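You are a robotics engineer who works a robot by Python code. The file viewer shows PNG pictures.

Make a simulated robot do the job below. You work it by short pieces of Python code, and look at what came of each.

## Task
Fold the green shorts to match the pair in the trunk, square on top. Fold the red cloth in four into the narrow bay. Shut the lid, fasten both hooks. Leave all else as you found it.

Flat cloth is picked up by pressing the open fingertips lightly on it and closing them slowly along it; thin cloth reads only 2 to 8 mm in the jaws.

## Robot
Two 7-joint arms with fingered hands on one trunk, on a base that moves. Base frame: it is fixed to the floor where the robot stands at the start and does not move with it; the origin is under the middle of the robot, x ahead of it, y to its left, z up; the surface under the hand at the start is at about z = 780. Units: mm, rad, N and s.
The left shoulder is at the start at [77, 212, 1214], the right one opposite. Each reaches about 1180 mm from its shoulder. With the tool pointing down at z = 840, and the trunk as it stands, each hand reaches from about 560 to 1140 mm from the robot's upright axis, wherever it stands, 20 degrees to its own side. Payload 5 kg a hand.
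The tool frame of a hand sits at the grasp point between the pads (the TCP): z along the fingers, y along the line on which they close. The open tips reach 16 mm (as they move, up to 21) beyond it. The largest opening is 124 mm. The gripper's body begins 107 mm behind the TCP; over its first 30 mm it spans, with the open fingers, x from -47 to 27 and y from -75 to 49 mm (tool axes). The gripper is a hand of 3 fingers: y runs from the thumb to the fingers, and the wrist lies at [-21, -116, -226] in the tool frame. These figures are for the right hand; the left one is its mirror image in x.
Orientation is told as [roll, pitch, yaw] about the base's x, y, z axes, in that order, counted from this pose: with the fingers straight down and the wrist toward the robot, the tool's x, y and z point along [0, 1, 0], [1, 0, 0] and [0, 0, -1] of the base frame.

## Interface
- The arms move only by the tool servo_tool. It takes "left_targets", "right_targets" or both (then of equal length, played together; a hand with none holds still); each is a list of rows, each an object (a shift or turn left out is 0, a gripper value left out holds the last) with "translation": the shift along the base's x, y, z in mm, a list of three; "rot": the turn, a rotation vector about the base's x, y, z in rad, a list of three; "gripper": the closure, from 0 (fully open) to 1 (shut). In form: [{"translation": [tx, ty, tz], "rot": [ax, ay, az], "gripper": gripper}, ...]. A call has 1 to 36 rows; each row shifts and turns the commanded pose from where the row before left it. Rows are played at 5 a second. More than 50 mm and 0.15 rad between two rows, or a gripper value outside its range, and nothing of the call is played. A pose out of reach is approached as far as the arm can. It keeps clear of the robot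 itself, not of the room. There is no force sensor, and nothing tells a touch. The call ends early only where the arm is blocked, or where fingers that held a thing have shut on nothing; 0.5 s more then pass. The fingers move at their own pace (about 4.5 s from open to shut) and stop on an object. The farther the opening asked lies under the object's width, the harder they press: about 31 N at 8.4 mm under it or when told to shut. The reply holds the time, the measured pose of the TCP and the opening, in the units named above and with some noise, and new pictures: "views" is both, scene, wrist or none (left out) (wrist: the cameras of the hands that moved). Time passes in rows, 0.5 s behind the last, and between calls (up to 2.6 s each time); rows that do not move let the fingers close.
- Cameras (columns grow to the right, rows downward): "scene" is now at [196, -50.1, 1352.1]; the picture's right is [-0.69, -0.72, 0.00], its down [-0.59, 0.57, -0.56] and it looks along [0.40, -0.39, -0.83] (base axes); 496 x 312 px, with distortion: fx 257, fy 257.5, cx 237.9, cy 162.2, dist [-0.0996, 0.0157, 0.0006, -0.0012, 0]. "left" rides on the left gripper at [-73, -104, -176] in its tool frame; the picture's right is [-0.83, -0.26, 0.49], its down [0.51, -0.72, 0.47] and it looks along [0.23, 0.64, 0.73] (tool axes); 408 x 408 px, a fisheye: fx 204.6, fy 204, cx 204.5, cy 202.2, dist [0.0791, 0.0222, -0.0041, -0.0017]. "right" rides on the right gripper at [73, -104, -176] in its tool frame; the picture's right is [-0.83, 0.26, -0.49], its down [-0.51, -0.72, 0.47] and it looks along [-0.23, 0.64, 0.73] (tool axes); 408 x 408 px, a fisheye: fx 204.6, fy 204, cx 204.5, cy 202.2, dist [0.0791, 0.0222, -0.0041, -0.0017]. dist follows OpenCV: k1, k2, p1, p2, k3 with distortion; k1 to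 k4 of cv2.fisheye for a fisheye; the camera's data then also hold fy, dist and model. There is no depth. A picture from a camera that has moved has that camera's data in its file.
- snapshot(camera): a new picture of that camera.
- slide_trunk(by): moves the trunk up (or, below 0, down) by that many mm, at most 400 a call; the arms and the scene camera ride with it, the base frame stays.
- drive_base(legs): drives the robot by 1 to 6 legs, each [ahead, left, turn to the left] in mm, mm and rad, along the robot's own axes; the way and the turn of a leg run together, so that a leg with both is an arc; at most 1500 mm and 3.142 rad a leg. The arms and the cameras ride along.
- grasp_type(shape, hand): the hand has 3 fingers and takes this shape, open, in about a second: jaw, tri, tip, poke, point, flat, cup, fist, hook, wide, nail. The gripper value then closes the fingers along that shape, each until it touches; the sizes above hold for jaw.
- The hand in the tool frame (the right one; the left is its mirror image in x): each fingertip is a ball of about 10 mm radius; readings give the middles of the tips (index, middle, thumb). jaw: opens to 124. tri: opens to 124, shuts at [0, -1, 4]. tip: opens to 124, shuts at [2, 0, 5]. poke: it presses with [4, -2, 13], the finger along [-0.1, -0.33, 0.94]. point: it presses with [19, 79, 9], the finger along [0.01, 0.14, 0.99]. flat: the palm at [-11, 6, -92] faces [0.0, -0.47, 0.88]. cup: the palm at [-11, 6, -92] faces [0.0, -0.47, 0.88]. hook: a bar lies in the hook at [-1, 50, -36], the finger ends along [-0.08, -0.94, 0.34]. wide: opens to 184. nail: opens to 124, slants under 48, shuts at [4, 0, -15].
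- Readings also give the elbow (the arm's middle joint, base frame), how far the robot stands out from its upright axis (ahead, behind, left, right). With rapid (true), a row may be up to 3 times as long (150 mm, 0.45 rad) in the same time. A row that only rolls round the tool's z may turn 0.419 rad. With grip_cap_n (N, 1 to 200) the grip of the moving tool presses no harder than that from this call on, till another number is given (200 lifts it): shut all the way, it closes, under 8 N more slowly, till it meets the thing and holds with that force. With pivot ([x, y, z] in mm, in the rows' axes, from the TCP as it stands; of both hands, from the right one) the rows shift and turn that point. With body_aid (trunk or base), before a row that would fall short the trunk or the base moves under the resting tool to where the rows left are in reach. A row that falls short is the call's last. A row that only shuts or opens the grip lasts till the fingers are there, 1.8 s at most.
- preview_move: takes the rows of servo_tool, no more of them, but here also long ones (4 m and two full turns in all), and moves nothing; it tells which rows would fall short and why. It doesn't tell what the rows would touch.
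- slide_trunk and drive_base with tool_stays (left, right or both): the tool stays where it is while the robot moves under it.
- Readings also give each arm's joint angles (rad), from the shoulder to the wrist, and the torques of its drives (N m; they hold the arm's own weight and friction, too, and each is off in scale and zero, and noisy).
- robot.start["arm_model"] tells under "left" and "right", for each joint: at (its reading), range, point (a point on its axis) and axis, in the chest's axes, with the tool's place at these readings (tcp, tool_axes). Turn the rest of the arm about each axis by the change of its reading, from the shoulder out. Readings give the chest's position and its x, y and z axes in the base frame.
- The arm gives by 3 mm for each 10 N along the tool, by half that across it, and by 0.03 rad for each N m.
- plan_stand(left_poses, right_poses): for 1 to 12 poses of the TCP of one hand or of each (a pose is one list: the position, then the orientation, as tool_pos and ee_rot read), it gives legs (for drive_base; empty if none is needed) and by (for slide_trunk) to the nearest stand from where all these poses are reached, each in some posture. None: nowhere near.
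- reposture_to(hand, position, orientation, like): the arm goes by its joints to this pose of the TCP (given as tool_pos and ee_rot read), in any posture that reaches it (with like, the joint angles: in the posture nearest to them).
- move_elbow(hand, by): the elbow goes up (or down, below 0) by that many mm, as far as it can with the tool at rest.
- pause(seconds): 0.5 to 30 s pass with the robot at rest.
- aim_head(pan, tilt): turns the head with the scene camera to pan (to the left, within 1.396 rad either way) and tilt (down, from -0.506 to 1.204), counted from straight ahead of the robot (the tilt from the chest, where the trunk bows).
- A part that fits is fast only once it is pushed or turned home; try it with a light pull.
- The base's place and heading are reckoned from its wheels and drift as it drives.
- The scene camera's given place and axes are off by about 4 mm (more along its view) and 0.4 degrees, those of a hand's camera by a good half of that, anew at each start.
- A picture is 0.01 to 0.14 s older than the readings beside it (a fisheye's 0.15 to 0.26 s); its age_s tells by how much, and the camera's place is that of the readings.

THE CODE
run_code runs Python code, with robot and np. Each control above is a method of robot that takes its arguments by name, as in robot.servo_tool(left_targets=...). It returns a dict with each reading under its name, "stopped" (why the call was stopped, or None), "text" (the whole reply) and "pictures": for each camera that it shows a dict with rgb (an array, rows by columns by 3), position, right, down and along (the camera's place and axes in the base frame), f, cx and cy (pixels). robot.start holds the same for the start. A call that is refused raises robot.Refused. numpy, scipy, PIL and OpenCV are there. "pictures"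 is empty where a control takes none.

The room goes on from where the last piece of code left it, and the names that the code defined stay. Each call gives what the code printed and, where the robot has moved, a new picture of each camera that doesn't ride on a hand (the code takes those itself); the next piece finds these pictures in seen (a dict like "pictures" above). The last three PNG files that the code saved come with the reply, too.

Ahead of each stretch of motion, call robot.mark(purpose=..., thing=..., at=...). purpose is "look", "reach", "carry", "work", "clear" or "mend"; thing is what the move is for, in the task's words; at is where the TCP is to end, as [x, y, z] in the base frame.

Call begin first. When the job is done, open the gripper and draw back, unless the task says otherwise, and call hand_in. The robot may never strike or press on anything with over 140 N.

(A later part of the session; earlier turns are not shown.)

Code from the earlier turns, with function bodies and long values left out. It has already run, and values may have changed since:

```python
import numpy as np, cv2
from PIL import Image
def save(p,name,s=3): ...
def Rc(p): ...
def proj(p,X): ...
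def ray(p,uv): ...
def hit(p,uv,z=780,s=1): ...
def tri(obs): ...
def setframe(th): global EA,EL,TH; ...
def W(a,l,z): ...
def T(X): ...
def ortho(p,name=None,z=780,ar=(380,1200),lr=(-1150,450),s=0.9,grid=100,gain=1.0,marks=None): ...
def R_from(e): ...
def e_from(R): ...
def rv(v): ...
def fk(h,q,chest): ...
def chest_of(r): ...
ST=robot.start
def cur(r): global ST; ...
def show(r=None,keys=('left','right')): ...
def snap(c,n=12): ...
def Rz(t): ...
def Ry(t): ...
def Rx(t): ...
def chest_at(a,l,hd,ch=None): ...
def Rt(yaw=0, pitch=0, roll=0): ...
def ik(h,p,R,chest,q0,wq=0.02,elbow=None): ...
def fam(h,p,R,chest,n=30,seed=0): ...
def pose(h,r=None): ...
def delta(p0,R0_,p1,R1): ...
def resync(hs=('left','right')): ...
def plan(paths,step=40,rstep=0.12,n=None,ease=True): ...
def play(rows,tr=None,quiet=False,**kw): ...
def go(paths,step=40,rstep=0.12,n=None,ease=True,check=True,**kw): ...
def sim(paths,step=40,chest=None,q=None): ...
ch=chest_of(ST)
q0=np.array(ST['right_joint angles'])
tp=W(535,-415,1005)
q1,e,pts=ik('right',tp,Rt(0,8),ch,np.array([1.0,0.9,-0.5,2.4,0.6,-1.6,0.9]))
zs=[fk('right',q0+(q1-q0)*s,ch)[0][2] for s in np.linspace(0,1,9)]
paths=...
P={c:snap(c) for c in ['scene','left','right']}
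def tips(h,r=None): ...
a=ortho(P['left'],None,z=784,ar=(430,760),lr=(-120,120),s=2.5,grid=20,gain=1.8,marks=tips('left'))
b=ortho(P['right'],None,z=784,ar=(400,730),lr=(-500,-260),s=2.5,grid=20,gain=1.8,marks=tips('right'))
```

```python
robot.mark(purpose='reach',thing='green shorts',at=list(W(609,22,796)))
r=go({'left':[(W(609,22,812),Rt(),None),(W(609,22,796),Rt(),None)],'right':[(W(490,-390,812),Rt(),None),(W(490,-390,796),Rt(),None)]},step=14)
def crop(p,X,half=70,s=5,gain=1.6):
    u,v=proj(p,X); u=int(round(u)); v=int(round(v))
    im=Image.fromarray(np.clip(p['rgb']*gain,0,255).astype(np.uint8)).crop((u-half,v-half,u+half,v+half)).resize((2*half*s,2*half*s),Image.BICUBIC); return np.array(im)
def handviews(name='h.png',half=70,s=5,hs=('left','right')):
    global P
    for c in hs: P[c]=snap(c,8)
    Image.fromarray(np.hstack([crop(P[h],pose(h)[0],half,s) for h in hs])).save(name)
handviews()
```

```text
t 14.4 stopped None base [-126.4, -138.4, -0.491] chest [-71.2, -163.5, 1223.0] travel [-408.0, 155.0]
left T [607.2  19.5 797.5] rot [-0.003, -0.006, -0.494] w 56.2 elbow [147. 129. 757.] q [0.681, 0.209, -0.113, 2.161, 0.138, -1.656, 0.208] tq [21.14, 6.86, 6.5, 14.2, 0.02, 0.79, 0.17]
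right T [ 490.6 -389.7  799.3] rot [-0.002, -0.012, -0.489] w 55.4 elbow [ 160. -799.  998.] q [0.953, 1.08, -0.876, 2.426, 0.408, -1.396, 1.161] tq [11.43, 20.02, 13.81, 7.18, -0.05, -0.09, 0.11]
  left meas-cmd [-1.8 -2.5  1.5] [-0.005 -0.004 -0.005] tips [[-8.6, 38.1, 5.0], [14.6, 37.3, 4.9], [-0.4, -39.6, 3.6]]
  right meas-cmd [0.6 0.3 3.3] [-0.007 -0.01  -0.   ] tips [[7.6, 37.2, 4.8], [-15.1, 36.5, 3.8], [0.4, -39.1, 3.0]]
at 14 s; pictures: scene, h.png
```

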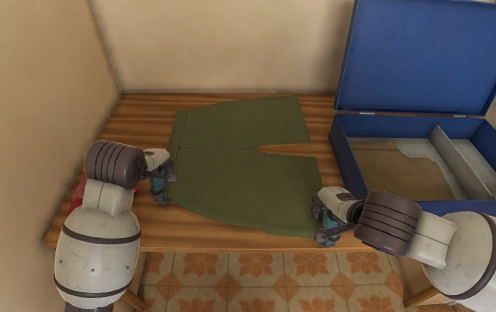

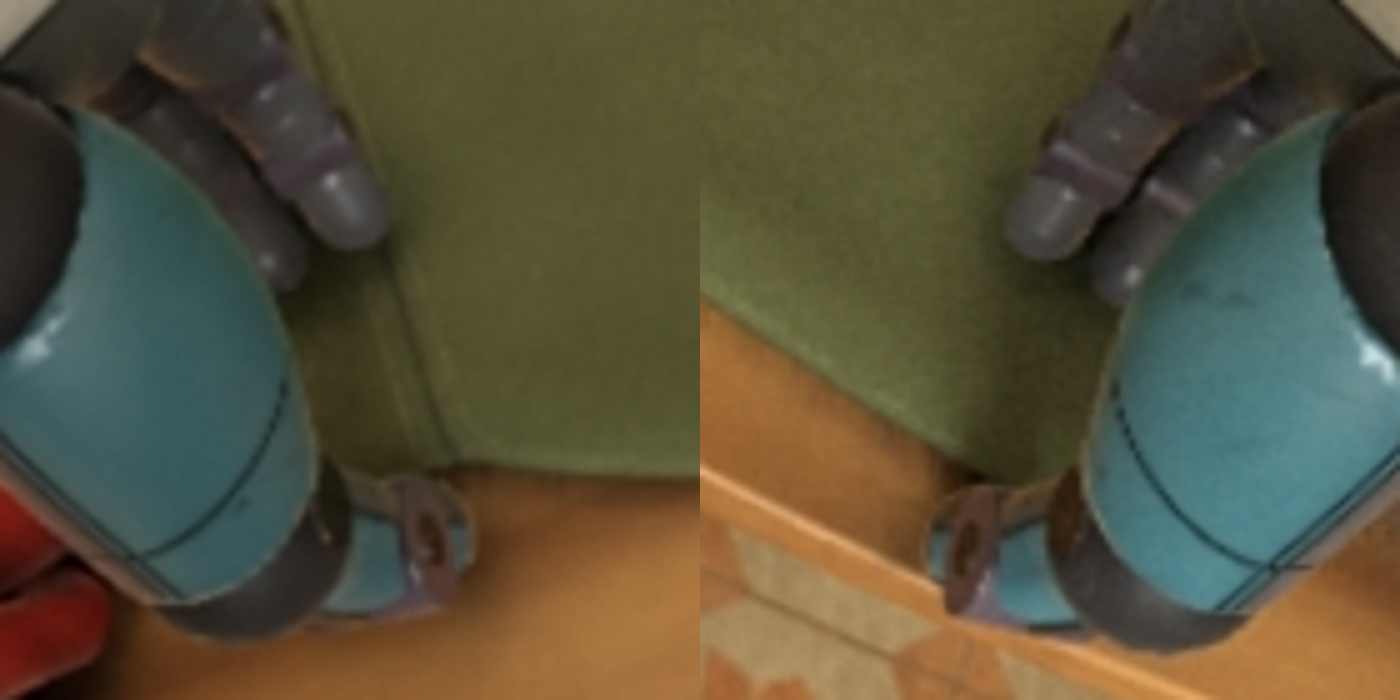

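```python
robot.mark(purpose='work',thing='green shorts',at=list(W(609,22,796)))
def close(hs,g0,n=12,dz=None,g1=1.0,extra=2,shift=None,**kw):
    rows={}
    for h in hs:
        rows[h]=[]
        for i in range(n):
            t=np.zeros(3)
            if dz and i<2: t[2]=dz.get(h,0)/2
            if shift and h in shift: t=t+np.array(shift[h])/n
            rows[h].append({'translation':[float(x) for x in t],'gripper':float(g0+(g1-g0)*(i+1)/n)})
        rows[h]+=[{'gripper':g1}]*extra
    return play(rows,**kw)
r=close(['left','right'],0.55,dz={'left':-1,'right':1})
handviews()
```

```text
t 19.1 stopped None base [-126.4, -138.5, -0.491] chest [-71.2, -163.8, 1223.0] travel [-408.0, 155.0]
left T [607.7  19.2 797.5] rot [-0.003, -0.006, -0.494] w 5.9 elbow [147. 129. 757.] q [0.681, 0.211, -0.113, 2.161, 0.14, -1.655, 0.208] tq [20.1, 8.26, 6.21, 12.35, -0.17, 0.37, 0.08]
right T [ 489.9 -390.2  799.5] rot [0.001, -0.003, -0.489] w 7.0 elbow [ 161. -799.  998.] q [0.956, 1.082, -0.873, 2.426, 0.421, -1.396, 1.159] tq [12.92, 19.24, 14.71, 8.16, -0.35, 0.1, 0.05]
  left meas-cmd [-1.3 -2.8  2.5] [-0.005 -0.004 -0.005] tips [[-9.0, 12.1, 3.9], [15.5, 8.1, 1.3], [-3.1, -5.2, -0.4]]
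  right meas-cmd [-0.1 -0.2  2.5] [-0.001 -0.003 -0.   ] tips [[10.1, 13.4, 4.7], [-15.7, 9.6, 1.8], [2.5, -4.2, 0.8]]
at 19 s; pictures: scene, h.png
```

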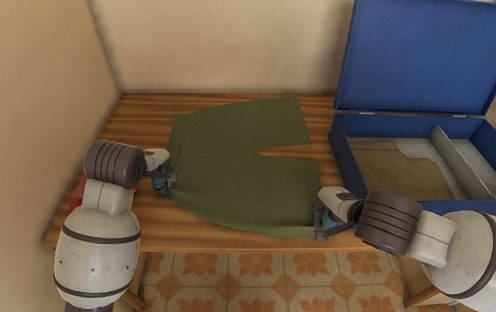

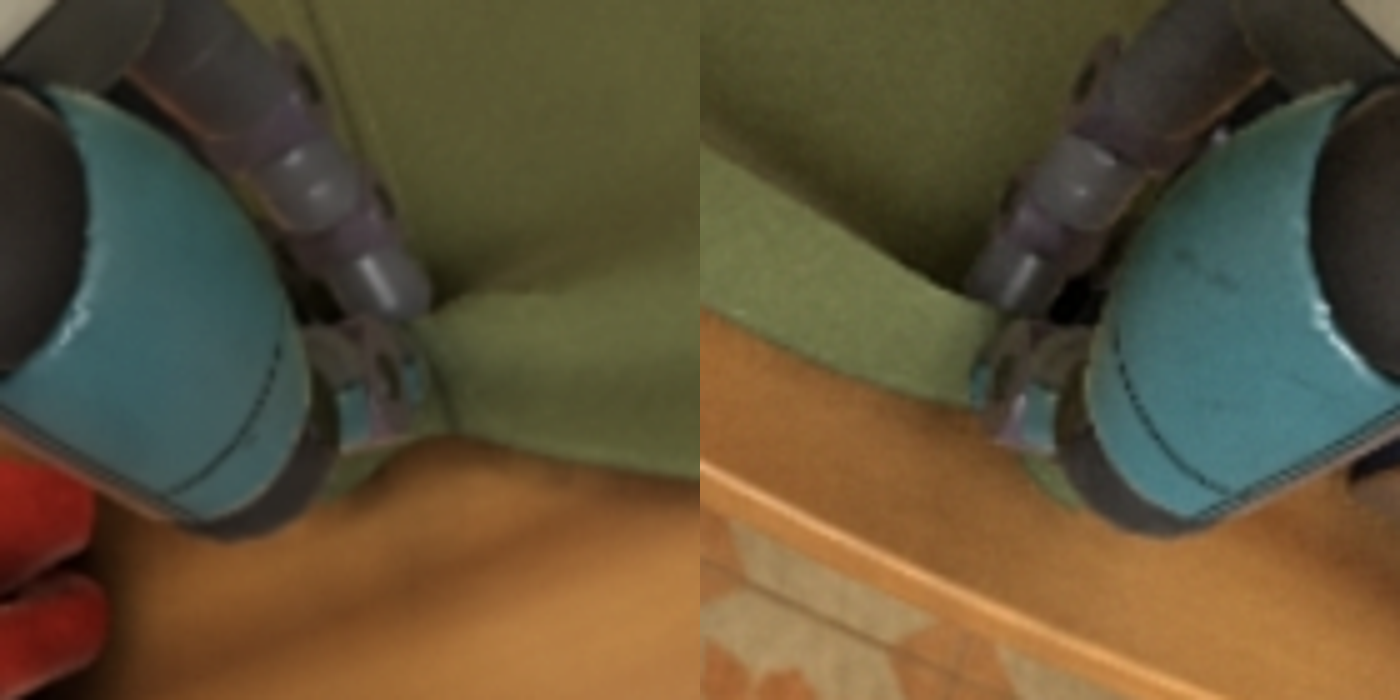

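```python
paths={'left':[(W(596,22,830),Rt(0,-4),None),(W(580,22,880),Rt(0,-12),None)],'right':[(W(478,-390,860),Rt(0,-6),None),(W(485,-390,950),Rt(0,-15),None)]}
robot.mark(purpose='work',thing='green shorts',at=list(W(485,-390,950)))
r=go(paths,step=22)
P={c:snap(c,8) for c in ['scene','left','right']}
Image.fromarray(np.hstack([cv2.resize(np.clip(P[h]['rgb']*1.4,0,255).astype(np.uint8),None,fx=2,fy=2,interpolation=cv2.INTER_CUBIC) for h in ['left','right']])).save('h.png')
ortho(P['scene'],'o1.png',z=790,ar=(400,1160),lr=(-600,350),s=1.4,grid=50,gain=1.3)
```

```text
t 21.9 stopped None base [-126.4, -138.4, -0.491] chest [-70.8, -164.1, 1222.7] travel [-408.0, 155.0]
left T [578.8  20.9 880.5] rot [-0.002, 0.204, -0.49] w 0.8 elbow [240. 224. 825.] q [0.922, 0.428, -0.257, 2.187, 0.452, -2.0, 0.49] tq [27.28, 11.2, 11.94, 10.6, -0.31, 0.57, 0.16]
right T [ 484.3 -389.6  949.8] rot [0.005, 0.256, -0.485] w 5.7 elbow [ 245. -782. 1039.] q [1.297, 1.012, -0.721, 2.407, 1.045, -1.78, 1.086] tq [21.71, 14.99, 17.95, 4.41, -0.88, 0.2, 0.07]
  left meas-cmd [-1.2 -1.1  0.5] [-0.004 -0.004 -0.001] tips [[-11.8, 12.4, 5.1], [14.6, 5.3, 2.1], [-4.7, -6.2, 0.8]]
  right meas-cmd [-0.7  0.4 -0.2] [ 0.002 -0.007  0.002] tips [[6.2, 13.8, 5.4], [-15.3, 9.0, 1.8], [0.7, -4.8, 1.3]]
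at 22 s; pictures: scene, h.png, o1.png
```

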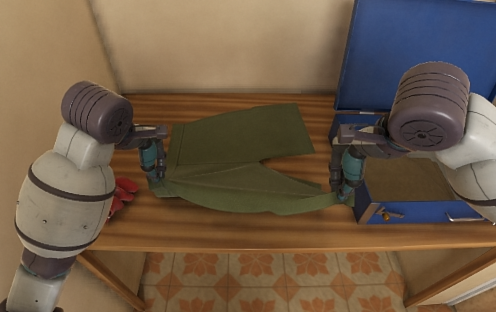

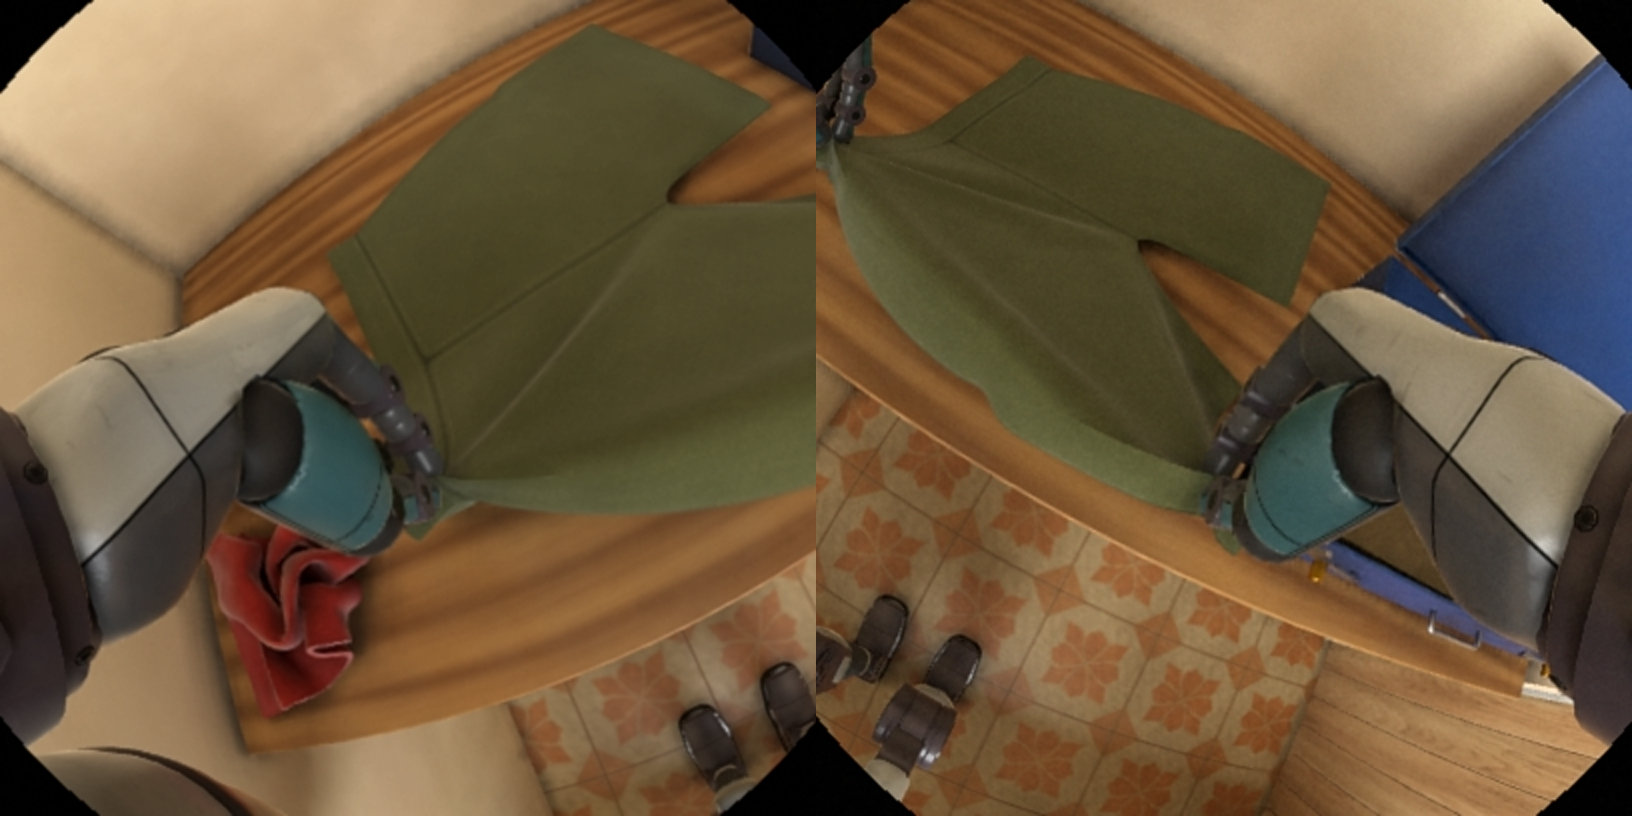

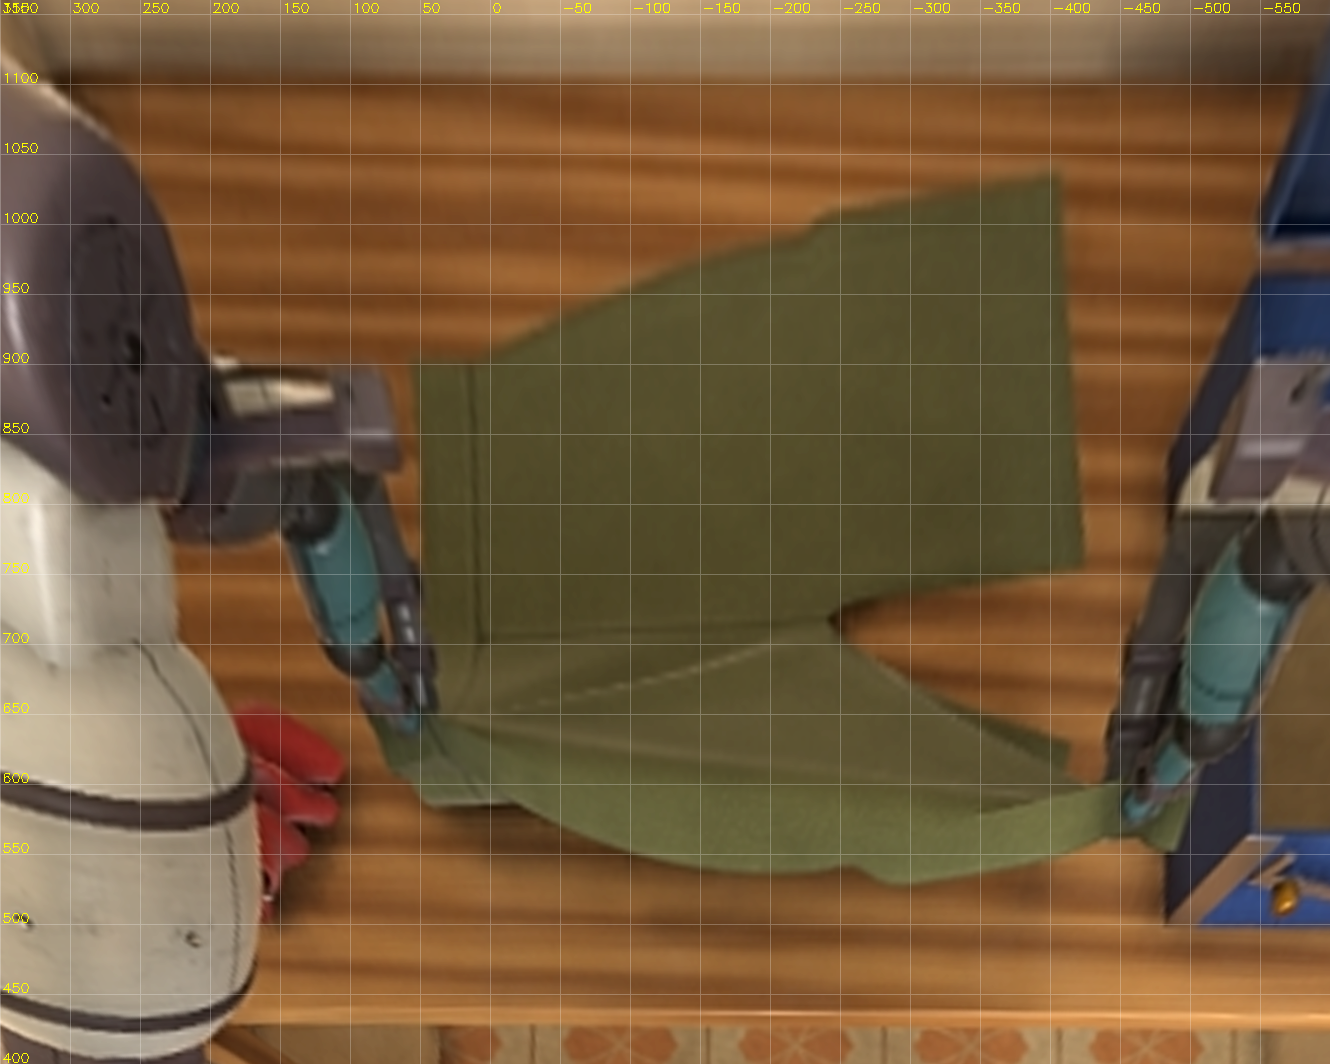

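```python
Lw=[(615,18,905,-4),(670,18,925,0),(725,18,927,0),(775,19,905,-5),(825,20,865,-12),(850,21,830,-15)]
Rw=[(565,-384,995,-12),(665,-380,1030,-10),(760,-378,1028,-10),(850,-377,990,-12),(930,-376,912,-15),(975,-376,840,-15)]
paths={'left':[(W(*w[:3]),Rt(0,w[3]),None) for w in Lw],'right':[(W(*w[:3]),Rt(0,w[3]),None) for w in Rw]}
sim(paths,step=35)
```

```text
left 1 [597.  19. 894.] [ 0.94  0.42 -0.25  2.19  0.41 -1.96  0.47] e 0.0 elbow [248. 219. 826.]
left 3 [625.  18. 910.] [ 0.96  0.39 -0.24  2.17  0.36 -1.91  0.43] e 0.0 elbow [259. 207. 828.]
left 5 [660.  18. 924.] [ 1.    0.34 -0.22  2.11  0.31 -1.87  0.37] e 0.0 elbow [278. 186. 830.]
left 7 [697.  18. 926.] [ 1.05  0.32 -0.23  2.01  0.3  -1.82  0.35] e 0.0 elbow [298. 178. 841.]
left 9 [734.  18. 926.] [ 1.11  0.29 -0.23  1.9   0.29 -1.8   0.31] e 0.0 elbow [321. 165. 853.]
left 11 [768.  19. 909.] [ 1.16  0.25 -0.22  1.76  0.27 -1.78  0.27] e 0.0 elbow [341. 147. 864.]
left 13 [799.  19. 889.] [ 1.21  0.2  -0.2   1.61  0.24 -1.76  0.2 ] e 0.0 elbow [361. 122. 876.]
left 15 [826.  20. 864.] [ 1.25  0.15 -0.16  1.45  0.19 -1.74  0.14] e 0.0 elbow [380.  97. 889.]
left 17 [846.  21. 837.] [ 1.28  0.12 -0.14  1.33  0.16 -1.69  0.11] e 0.0 elbow [390.  85. 898.]
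left 18 [850.  21. 830.] [ 1.29  0.11 -0.14  1.3   0.16 -1.68  0.1 ] e 0.0 elbow [393.  82. 900.]
right 1 [ 527. -387.  976.] [ 1.34  0.92 -0.67  2.32  1.03 -1.85  1.02] e 0.0 elbow [ 277. -757. 1026.]
right 3 [ 585. -383. 1004.] [ 1.39  0.81 -0.62  2.19  0.97 -1.9   0.91] e 0.0 elbow [ 316. -722. 1015.]
right 5 [ 647. -381. 1028.] [ 1.43  0.7  -0.59  2.04  0.89 -1.93  0.79] e 0.0 elbow [ 353. -683. 1009.]
right 7 [ 712. -379. 1029.] [ 1.51  0.65 -0.64  1.86  0.85 -1.86  0.72] e 0.0 elbow [ 379. -662. 1024.]
right 9 [ 776. -378. 1026.] [ 1.58  0.59 -0.69  1.66  0.82 -1.79  0.63] e 0.0 elbow [ 406. -636. 1041.]
right 11 [ 837. -377.  998.] [ 1.6   0.5  -0.69  1.45  0.75 -1.71  0.52] e 0.0 elbow [ 429. -597. 1040.]
right 13 [ 888. -376.  959.] [ 1.62  0.4  -0.67  1.22  0.69 -1.63  0.42] e 0.0 elbow [ 448. -555. 1040.]
right 15 [ 932. -376.  909.] [ 1.65  0.3  -0.65  0.97  0.63 -1.52  0.31] e 0.0 elbow [ 465. -511. 1046.]
right 17 [ 967. -376.  855.] [ 1.7   0.24 -0.72  0.7   0.66 -1.34  0.24] e 0.0 elbow [ 480. -478. 1066.]
right 18 [ 975. -376.  840.] [ 1.73  0.22 -0.76  0.62  0.69 -1.29  0.23] e 0.0 elbow [ 484. -468. 1074.]
every row is in reach
left fingertips at the last pose, as now bent (base frame): [[762.0, -396.0, 822.0], [770.0, -370.0, 827.0], [752.0, -382.0, 831.0]]
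right fingertips at the last pose, as now bent (base frame): [[698.0, -789.0, 831.0], [685.0, -807.0, 835.0], [679.0, -787.0, 840.0]]
at 23 s; pictures: scene
```

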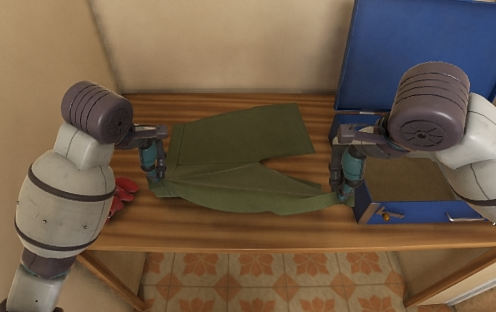

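```python
paths={'left':[(W(*w[:3]),Rt(0,w[3]),None) for w in Lw[:5]],'right':[(W(*w[:3]),Rt(0,w[3],-i*1.2),None) for i,w in enumerate(Rw[:5])]}
robot.mark(purpose='work',thing='green shorts',at=list(W(*Rw[4][:3])))
r=go(paths,step=32)
def look(z=790,ar=(400,1160),lr=(-600,350),s=1.4,hands=True):
    global P
    P={c:snap(c,8) for c in ['scene','left','right']}
    if hands: Image.fromarray(np.hstack([cv2.resize(np.clip(P[h]['rgb']*1.4,0,255).astype(np.uint8),None,fx=2,fy=2,interpolation=cv2.INTER_CUBIC) for h in ['left','right']])).save('h.png')
    ortho(P['scene'],'o1.png',z=z,ar=ar,lr=lr,s=s,grid=50,gain=1.3)
look()
```

```text
STOPPED stopped in row 4 (left hand): the arm was blocked; the commanded pose is now the measured one
t 23.9 stopped stopped in row 4 (left hand): the arm was blocked; the commanded pose is now the measured one base [-126.4, -138.3, -0.491] chest [-71.6, -163.6, 1223.5] travel [-409.0, 155.0]
left T [591.5  17.2 891.1] rot [0.0, 0.15, -0.49] w 0.8 elbow [248. 249. 843.] q [0.956, 0.489, -0.314, 2.189, 0.48, -1.937, 0.555] tq [27.77, 12.39, 11.8, 11.04, -0.54, 0.66, 0.17]
right T [ 516.4 -387.   970.9] rot [0.007, 0.244, -0.487] w 5.7 elbow [ 269. -769. 1041.] q [1.356, 0.965, -0.719, 2.335, 1.054, -1.805, 1.049] tq [23.47, 13.62, 18.18, 3.57, -1.05, 0.32, -0.01]
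  left meas-cmd [-233.5   -2.8   26.1] [-0.028 -0.052 -0.001] tips [[-11.8, 12.4, 5.1], [14.6, 5.3, 2.1], [-4.7, -6.2, 0.8]]
  right meas-cmd [-413.6  -11.    58.9] [ 0.069 -0.057 -0.021] tips [[6.2, 13.8, 5.4], [-15.5, 10.4, 2.4], [0.7, -4.8, 1.3]]
at 24 s; pictures: scene, h.png, o1.png
```

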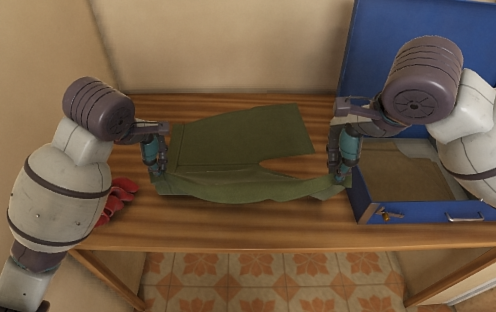

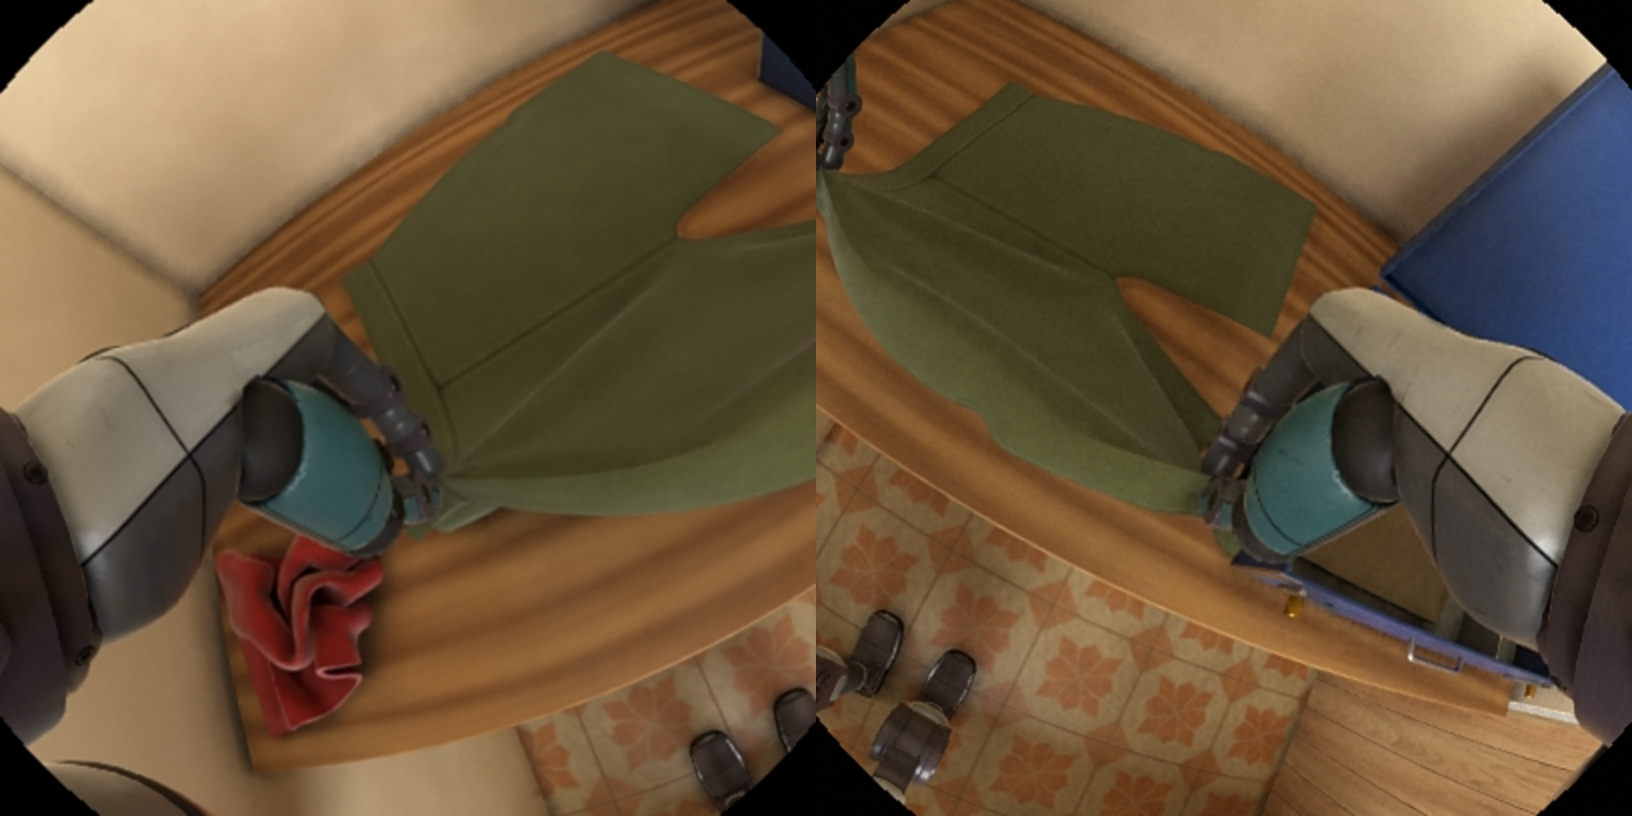

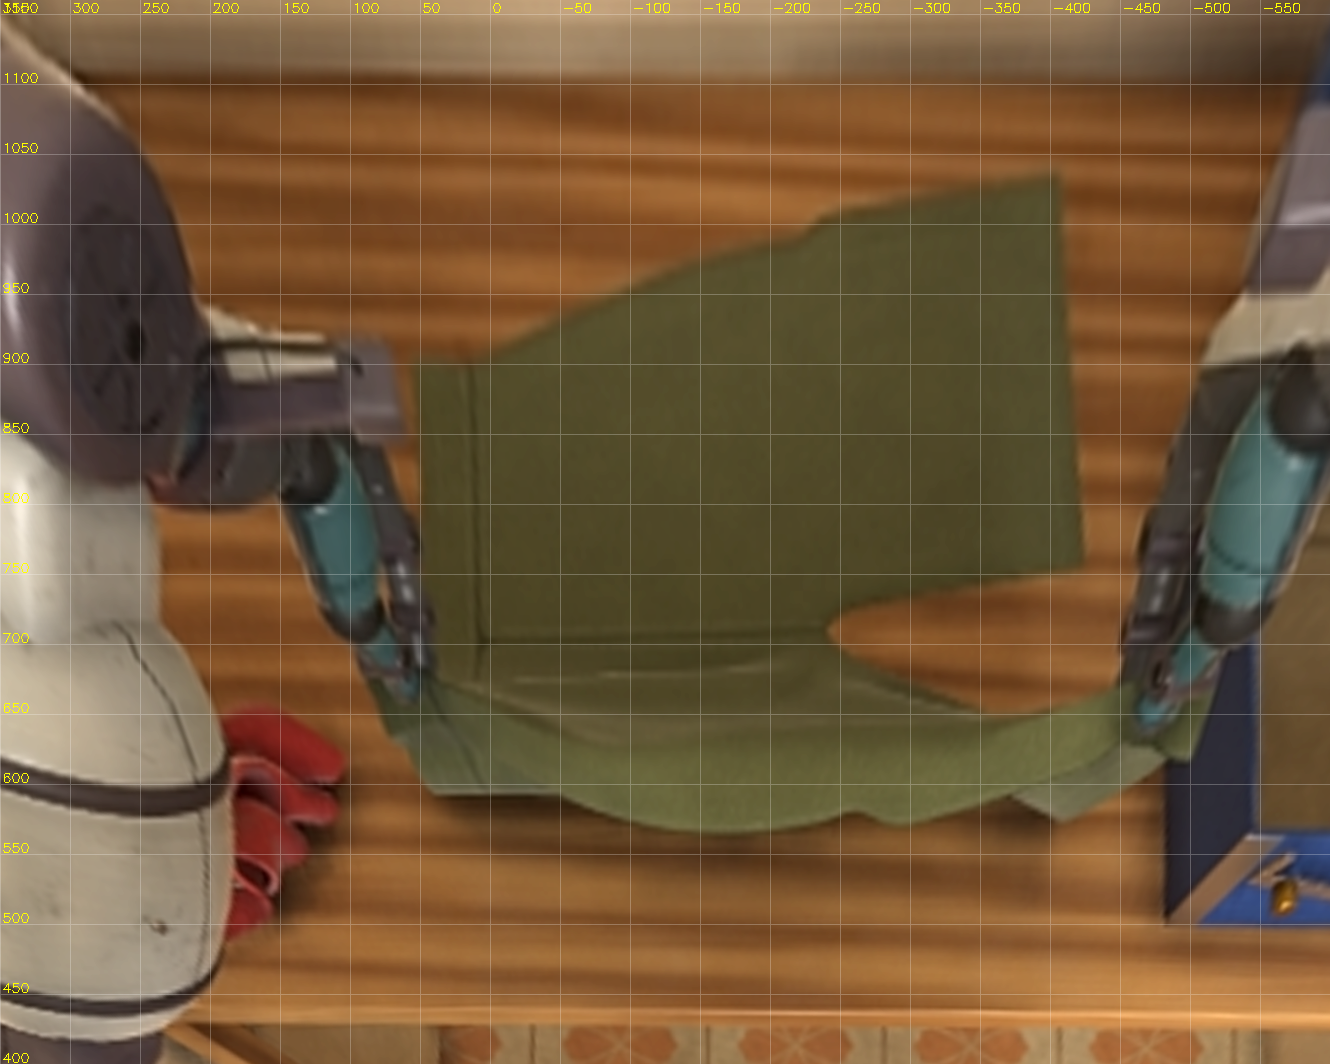

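```python
resync()
robot.mark(purpose='mend',thing='green shorts',at=list(pose('left')[0]))
r=cur(robot.drive_base(legs=[[0,-150,0]],tool_stays='both'))
show(); resync()
Lw=[(630,18,912,0),(675,18,925,6),(725,18,927,6),(775,19,905,2),(825,20,865,-6),(850,21,830,-12)]
Rw=[(580,-384,1000,-10),(665,-380,1030,-6),(760,-378,1028,-6),(850,-377,990,-8),(930,-376,912,-12),(975,-376,840,-15)]
paths={'left':[(W(*w[:3]),Rt(0,w[3]),None) for w in Lw],'right':[(W(*w[:3]),Rt(0,w[3],-i*1.2),None) for i,w in enumerate(Rw)]}
sim(paths,step=35)
```

```text
t 28.1 stopped None base [-191.7, -266.8, -0.483] chest [-140.0, -296.6, 1223.8] travel [-409.0, 155.0]
left T [592.1  20.4 890.4] rot [0.0, 0.152, -0.485] w 0.8 elbow [183. 180. 868.] q [0.829, 0.668, -0.049, 2.124, 0.667, -1.808, 0.377] tq [24.76, 20.49, 14.11, 10.32, -0.33, 0.68, 0.05]
right T [ 518.8 -384.1  970.8] rot [0.009, 0.248, -0.482] w 5.7 elbow [ 386. -787. 1002.] q [1.478, 0.607, -0.897, 2.288, 0.929, -2.004, 1.257] tq [29.41, 5.91, 18.65, 3.88, -0.92, 0.19, -0.04]
left 1 [620.  18. 907.] [ 0.84  0.62 -0.02  2.12  0.6  -1.75  0.33] e 0.0 elbow [193. 163. 858.]
left 3 [653.  18. 920.] [ 0.87  0.56 -0.    2.1   0.53 -1.68  0.27] e 0.0 elbow [207. 140. 848.]
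left 5 [685.  18. 926.] [ 0.9   0.52 -0.    2.04  0.49 -1.63  0.23] e 0.0 elbow [225. 122. 845.]
left 7 [719.  18. 927.] [ 0.97  0.52 -0.05  1.96  0.49 -1.59  0.23] e 0.0 elbow [248. 123. 858.]
left 9 [753.  18. 918.] [ 1.04  0.51 -0.1   1.84  0.48 -1.58  0.21] e 0.0 elbow [275. 115. 871.]
left 11 [784.  19. 899.] [ 1.11  0.48 -0.13  1.71  0.47 -1.57  0.18] e 0.0 elbow [300. 102. 881.]
left 13 [814.  20. 876.] [ 1.18  0.44 -0.17  1.55  0.45 -1.57  0.14] e 0.0 elbow [329.  86. 895.]
left 15 [837.  20. 850.] [ 1.24  0.41 -0.19  1.4   0.44 -1.57  0.1 ] e 0.0 elbow [353.  69. 909.]
left 17 [850.  21. 830.] [ 1.28  0.38 -0.2   1.28  0.42 -1.57  0.06] e 0.0 elbow [369.  56. 919.]
right 1 [ 562. -384.  992.] [ 1.51  0.57 -0.86  2.21  0.88 -2.    1.17] e 0.0 elbow [ 398. -774. 1008.]
right 3 [ 622. -382. 1019.] [ 1.54  0.52 -0.83  2.09  0.8  -1.99  1.06] e 0.0 elbow [ 416. -752. 1017.]
right 5 [ 684. -379. 1030.] [ 1.58  0.47 -0.82  1.94  0.73 -1.93  0.95] e 0.0 elbow [ 432. -730. 1026.]
right 7 [ 749. -378. 1028.] [ 1.62  0.42 -0.83  1.76  0.68 -1.86  0.84] e 0.0 elbow [ 447. -707. 1037.]
right 9 [ 811. -377. 1013.] [ 1.66  0.36 -0.85  1.55  0.66 -1.76  0.75] e 0.0 elbow [ 462. -682. 1051.]
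right 11 [ 866. -377.  979.] [ 1.68  0.3  -0.87  1.34  0.64 -1.66  0.66] e 0.0 elbow [ 473. -652. 1057.]
right 13 [ 912. -376.  934.] [ 1.71  0.22 -0.89  1.09  0.62 -1.55  0.57] e 0.0 elbow [ 484. -614. 1063.]
right 15 [ 951. -376.  882.] [ 1.75  0.12 -0.91  0.8   0.63 -1.41  0.47] e 0.0 elbow [ 494. -566. 1078.]
right 17 [ 975. -376.  840.] [ 1.81  0.01 -0.97  0.47  0.69 -1.26  0.37] e 0.0 elbow [ 501. -511. 1107.]
every row is in reach
left fingertips at the last pose, as now bent (base frame): [[763.0, -397.0, 823.0], [770.0, -371.0, 828.0], [753.0, -383.0, 831.0]]
right fingertips at the last pose, as now bent (base frame): [[696.0, -791.0, 831.0], [684.0, -808.0, 837.0], [678.0, -788.0, 841.0]]
at 28 s; pictures: scene
```

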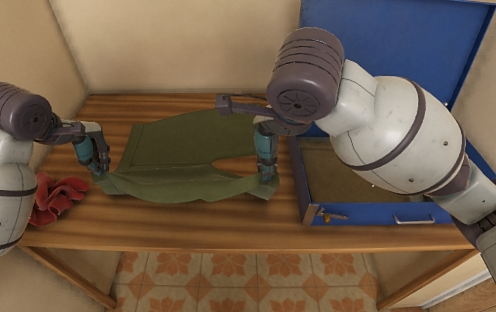

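```python
paths={h:v[:5] for h,v in paths.items()}
robot.mark(purpose='work',thing='green shorts',at=list(W(*Rw[4][:3])))
r=go(paths,step=32)
if r['stopped']: resync()
look()
```

```text
t 32.7 stopped None base [-191.8, -266.9, -0.483] chest [-140.4, -296.8, 1222.6] travel [-409.0, 155.0]
left T [824.9  18.7 865.3] rot [0.005, 0.103, -0.49] w 0.8 elbow [336. 105. 915.] q [1.225, 0.497, -0.271, 1.487, 0.522, -1.539, 0.188] tq [40.96, 13.95, 12.27, 14.42, -0.3, 0.72, 0.19]
right T [ 929.6 -376.2  912.3] rot [-0.084, 0.208, -0.492] w 5.7 elbow [ 497. -623. 1114.] q [1.84, 0.248, -1.183, 0.976, 0.867, -1.396, 0.637] tq [48.31, 0.89, 18.14, 5.87, -1.15, 0.58, -0.04]
  left meas-cmd [-0.1 -1.3  0.3] [ 0.004 -0.004 -0.002] tips [[-11.8, 12.4, 5.1], [14.6, 5.3, 2.1], [-4.7, -6.2, 0.8]]
  right meas-cmd [-0.4 -0.2  0.3] [-0.001 -0.001 -0.003] tips [[6.2, 13.8, 5.4], [-15.5, 10.4, 2.4], [0.7, -4.8, 1.3]]
at 33 s; pictures: scene, h.png, o1.png
```

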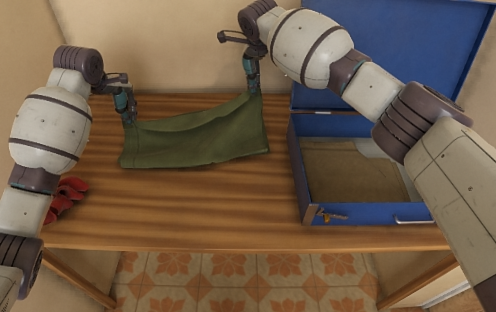

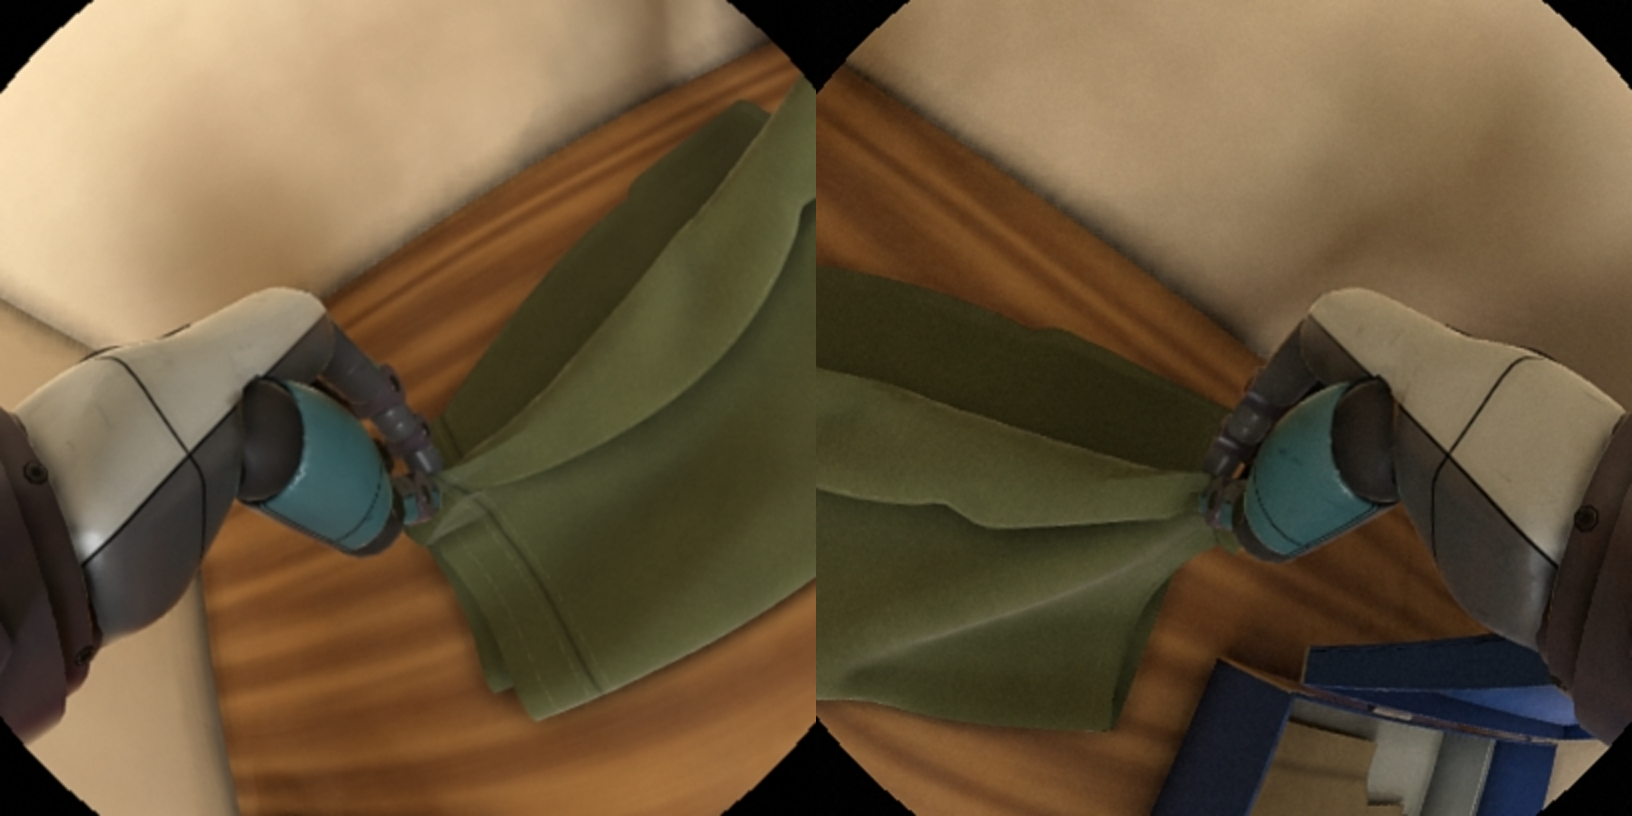

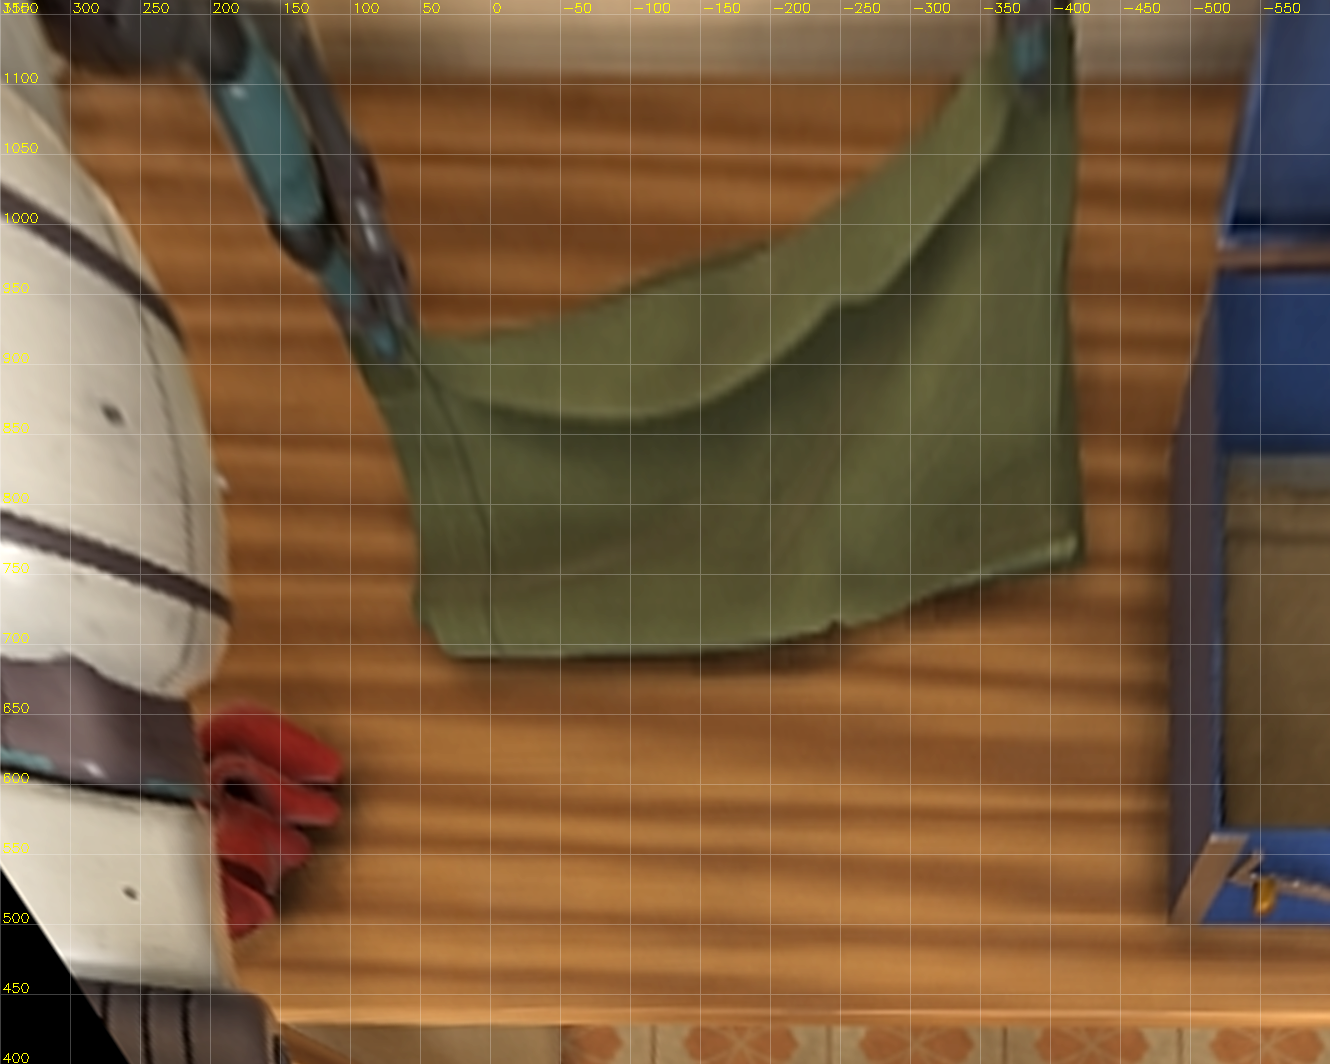

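```python
robot.mark(purpose='work',thing='green shorts',at=list(W(985,-376,818)))
paths={'left':[(W(850,24,838),Rt(0,-14),None),(W(862,27,815),Rt(0,-20),None)],'right':[(W(968,-376,860),Rt(0,-12,-5),None),(W(987,-376,818),Rt(0,-12,-5),None)]}
r=go(paths,step=22)
robot.mark(purpose='clear',thing='green shorts',at=list(W(940,-370,915)))
r=play({'left':[{'gripper':0.72}]*1,'right':[{'gripper':0.72}]*1},quiet=True)
print(r['t'],r['left_grip_width'],r['right_grip_width'])
paths={'left':[(W(866,27,850),Rt(0,-18),0.55),(W(840,27,915),Rt(0,-5),0.55)],'right':[(W(980,-376,855),Rt(0,-10,-5),0.55),(W(940,-370,915),Rt(0,-3,-5),0.55)]}
r=go(paths,step=25)
look()
```

```text
t 35.1 stopped None base [-191.8, -266.9, -0.483] chest [-140.4, -296.8, 1222.6] travel [-409.0, 155.0]
left T [861.9  25.8 815.3] rot [0.0, 0.346, -0.49] w 0.8 elbow [399.  66. 963.] q [1.407, 0.412, -0.351, 1.075, 0.531, -1.576, 0.082] tq [45.63, 11.57, 10.91, 14.71, 0.01, 0.38, 0.13]
right T [ 986.3 -377.2  817.9] rot [-0.089, 0.208, -0.492] w 5.7 elbow [ 502. -517. 1106.] q [1.826, 0.028, -1.162, 0.456, 0.846, -1.14, 0.424] tq [50.29, -0.01, 11.43, 7.53, -0.78, 0.83, 0.11]
  left meas-cmd [-0.1 -1.2  0.3] [-0.001 -0.003 -0.001] tips [[-11.8, 12.4, 5.1], [14.6, 5.3, 2.1], [-4.7, -6.2, 0.8]]
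  right meas-cmd [-0.7 -1.2 -0.1] [-0.002 -0.    -0.003] tips [[6.2, 13.8, 5.4], [-15.3, 8.4, 1.8], [0.7, -4.8, 1.3]]
36.3 34.8 34.0
t 38.5 stopped None base [-191.8, -266.9, -0.483] chest [-140.1, -296.6, 1223.5] travel [-409.0, 155.0]
left T [839.5  25.6 915.7] rot [-0.003, 0.091, -0.49] w 53.7 elbow [359. 104. 940.] q [1.302, 0.494, -0.262, 1.461, 0.538, -1.583, 0.171] tq [41.67, 12.87, 12.75, 13.49, -0.01, 0.77, 0.25]
right T [ 939.2 -370.7  916.3] rot [-0.091, 0.052, -0.489] w 53.7 elbow [ 489. -645. 1105.] q [1.817, 0.297, -1.215, 1.105, 0.756, -1.312, 0.744] tq [47.66, 0.79, 18.78, 5.62, -1.0, 0.6, 0.2]
  left meas-cmd [-0.5 -1.4  0.7] [-0.001  0.005 -0.001] tips [[-9.1, 38.4, 5.3], [16.0, 37.9, 4.5], [0.1, -39.0, 4.0]]
  right meas-cmd [-0.8 -0.7  1.3] [-0.003  0.001 -0.   ] tips [[7.6, 38.7, 5.1], [-14.9, 37.9, 5.6], [-0.1, -39.4, 4.4]]
at 38 s; pictures: scene, h.png, o1.png
```

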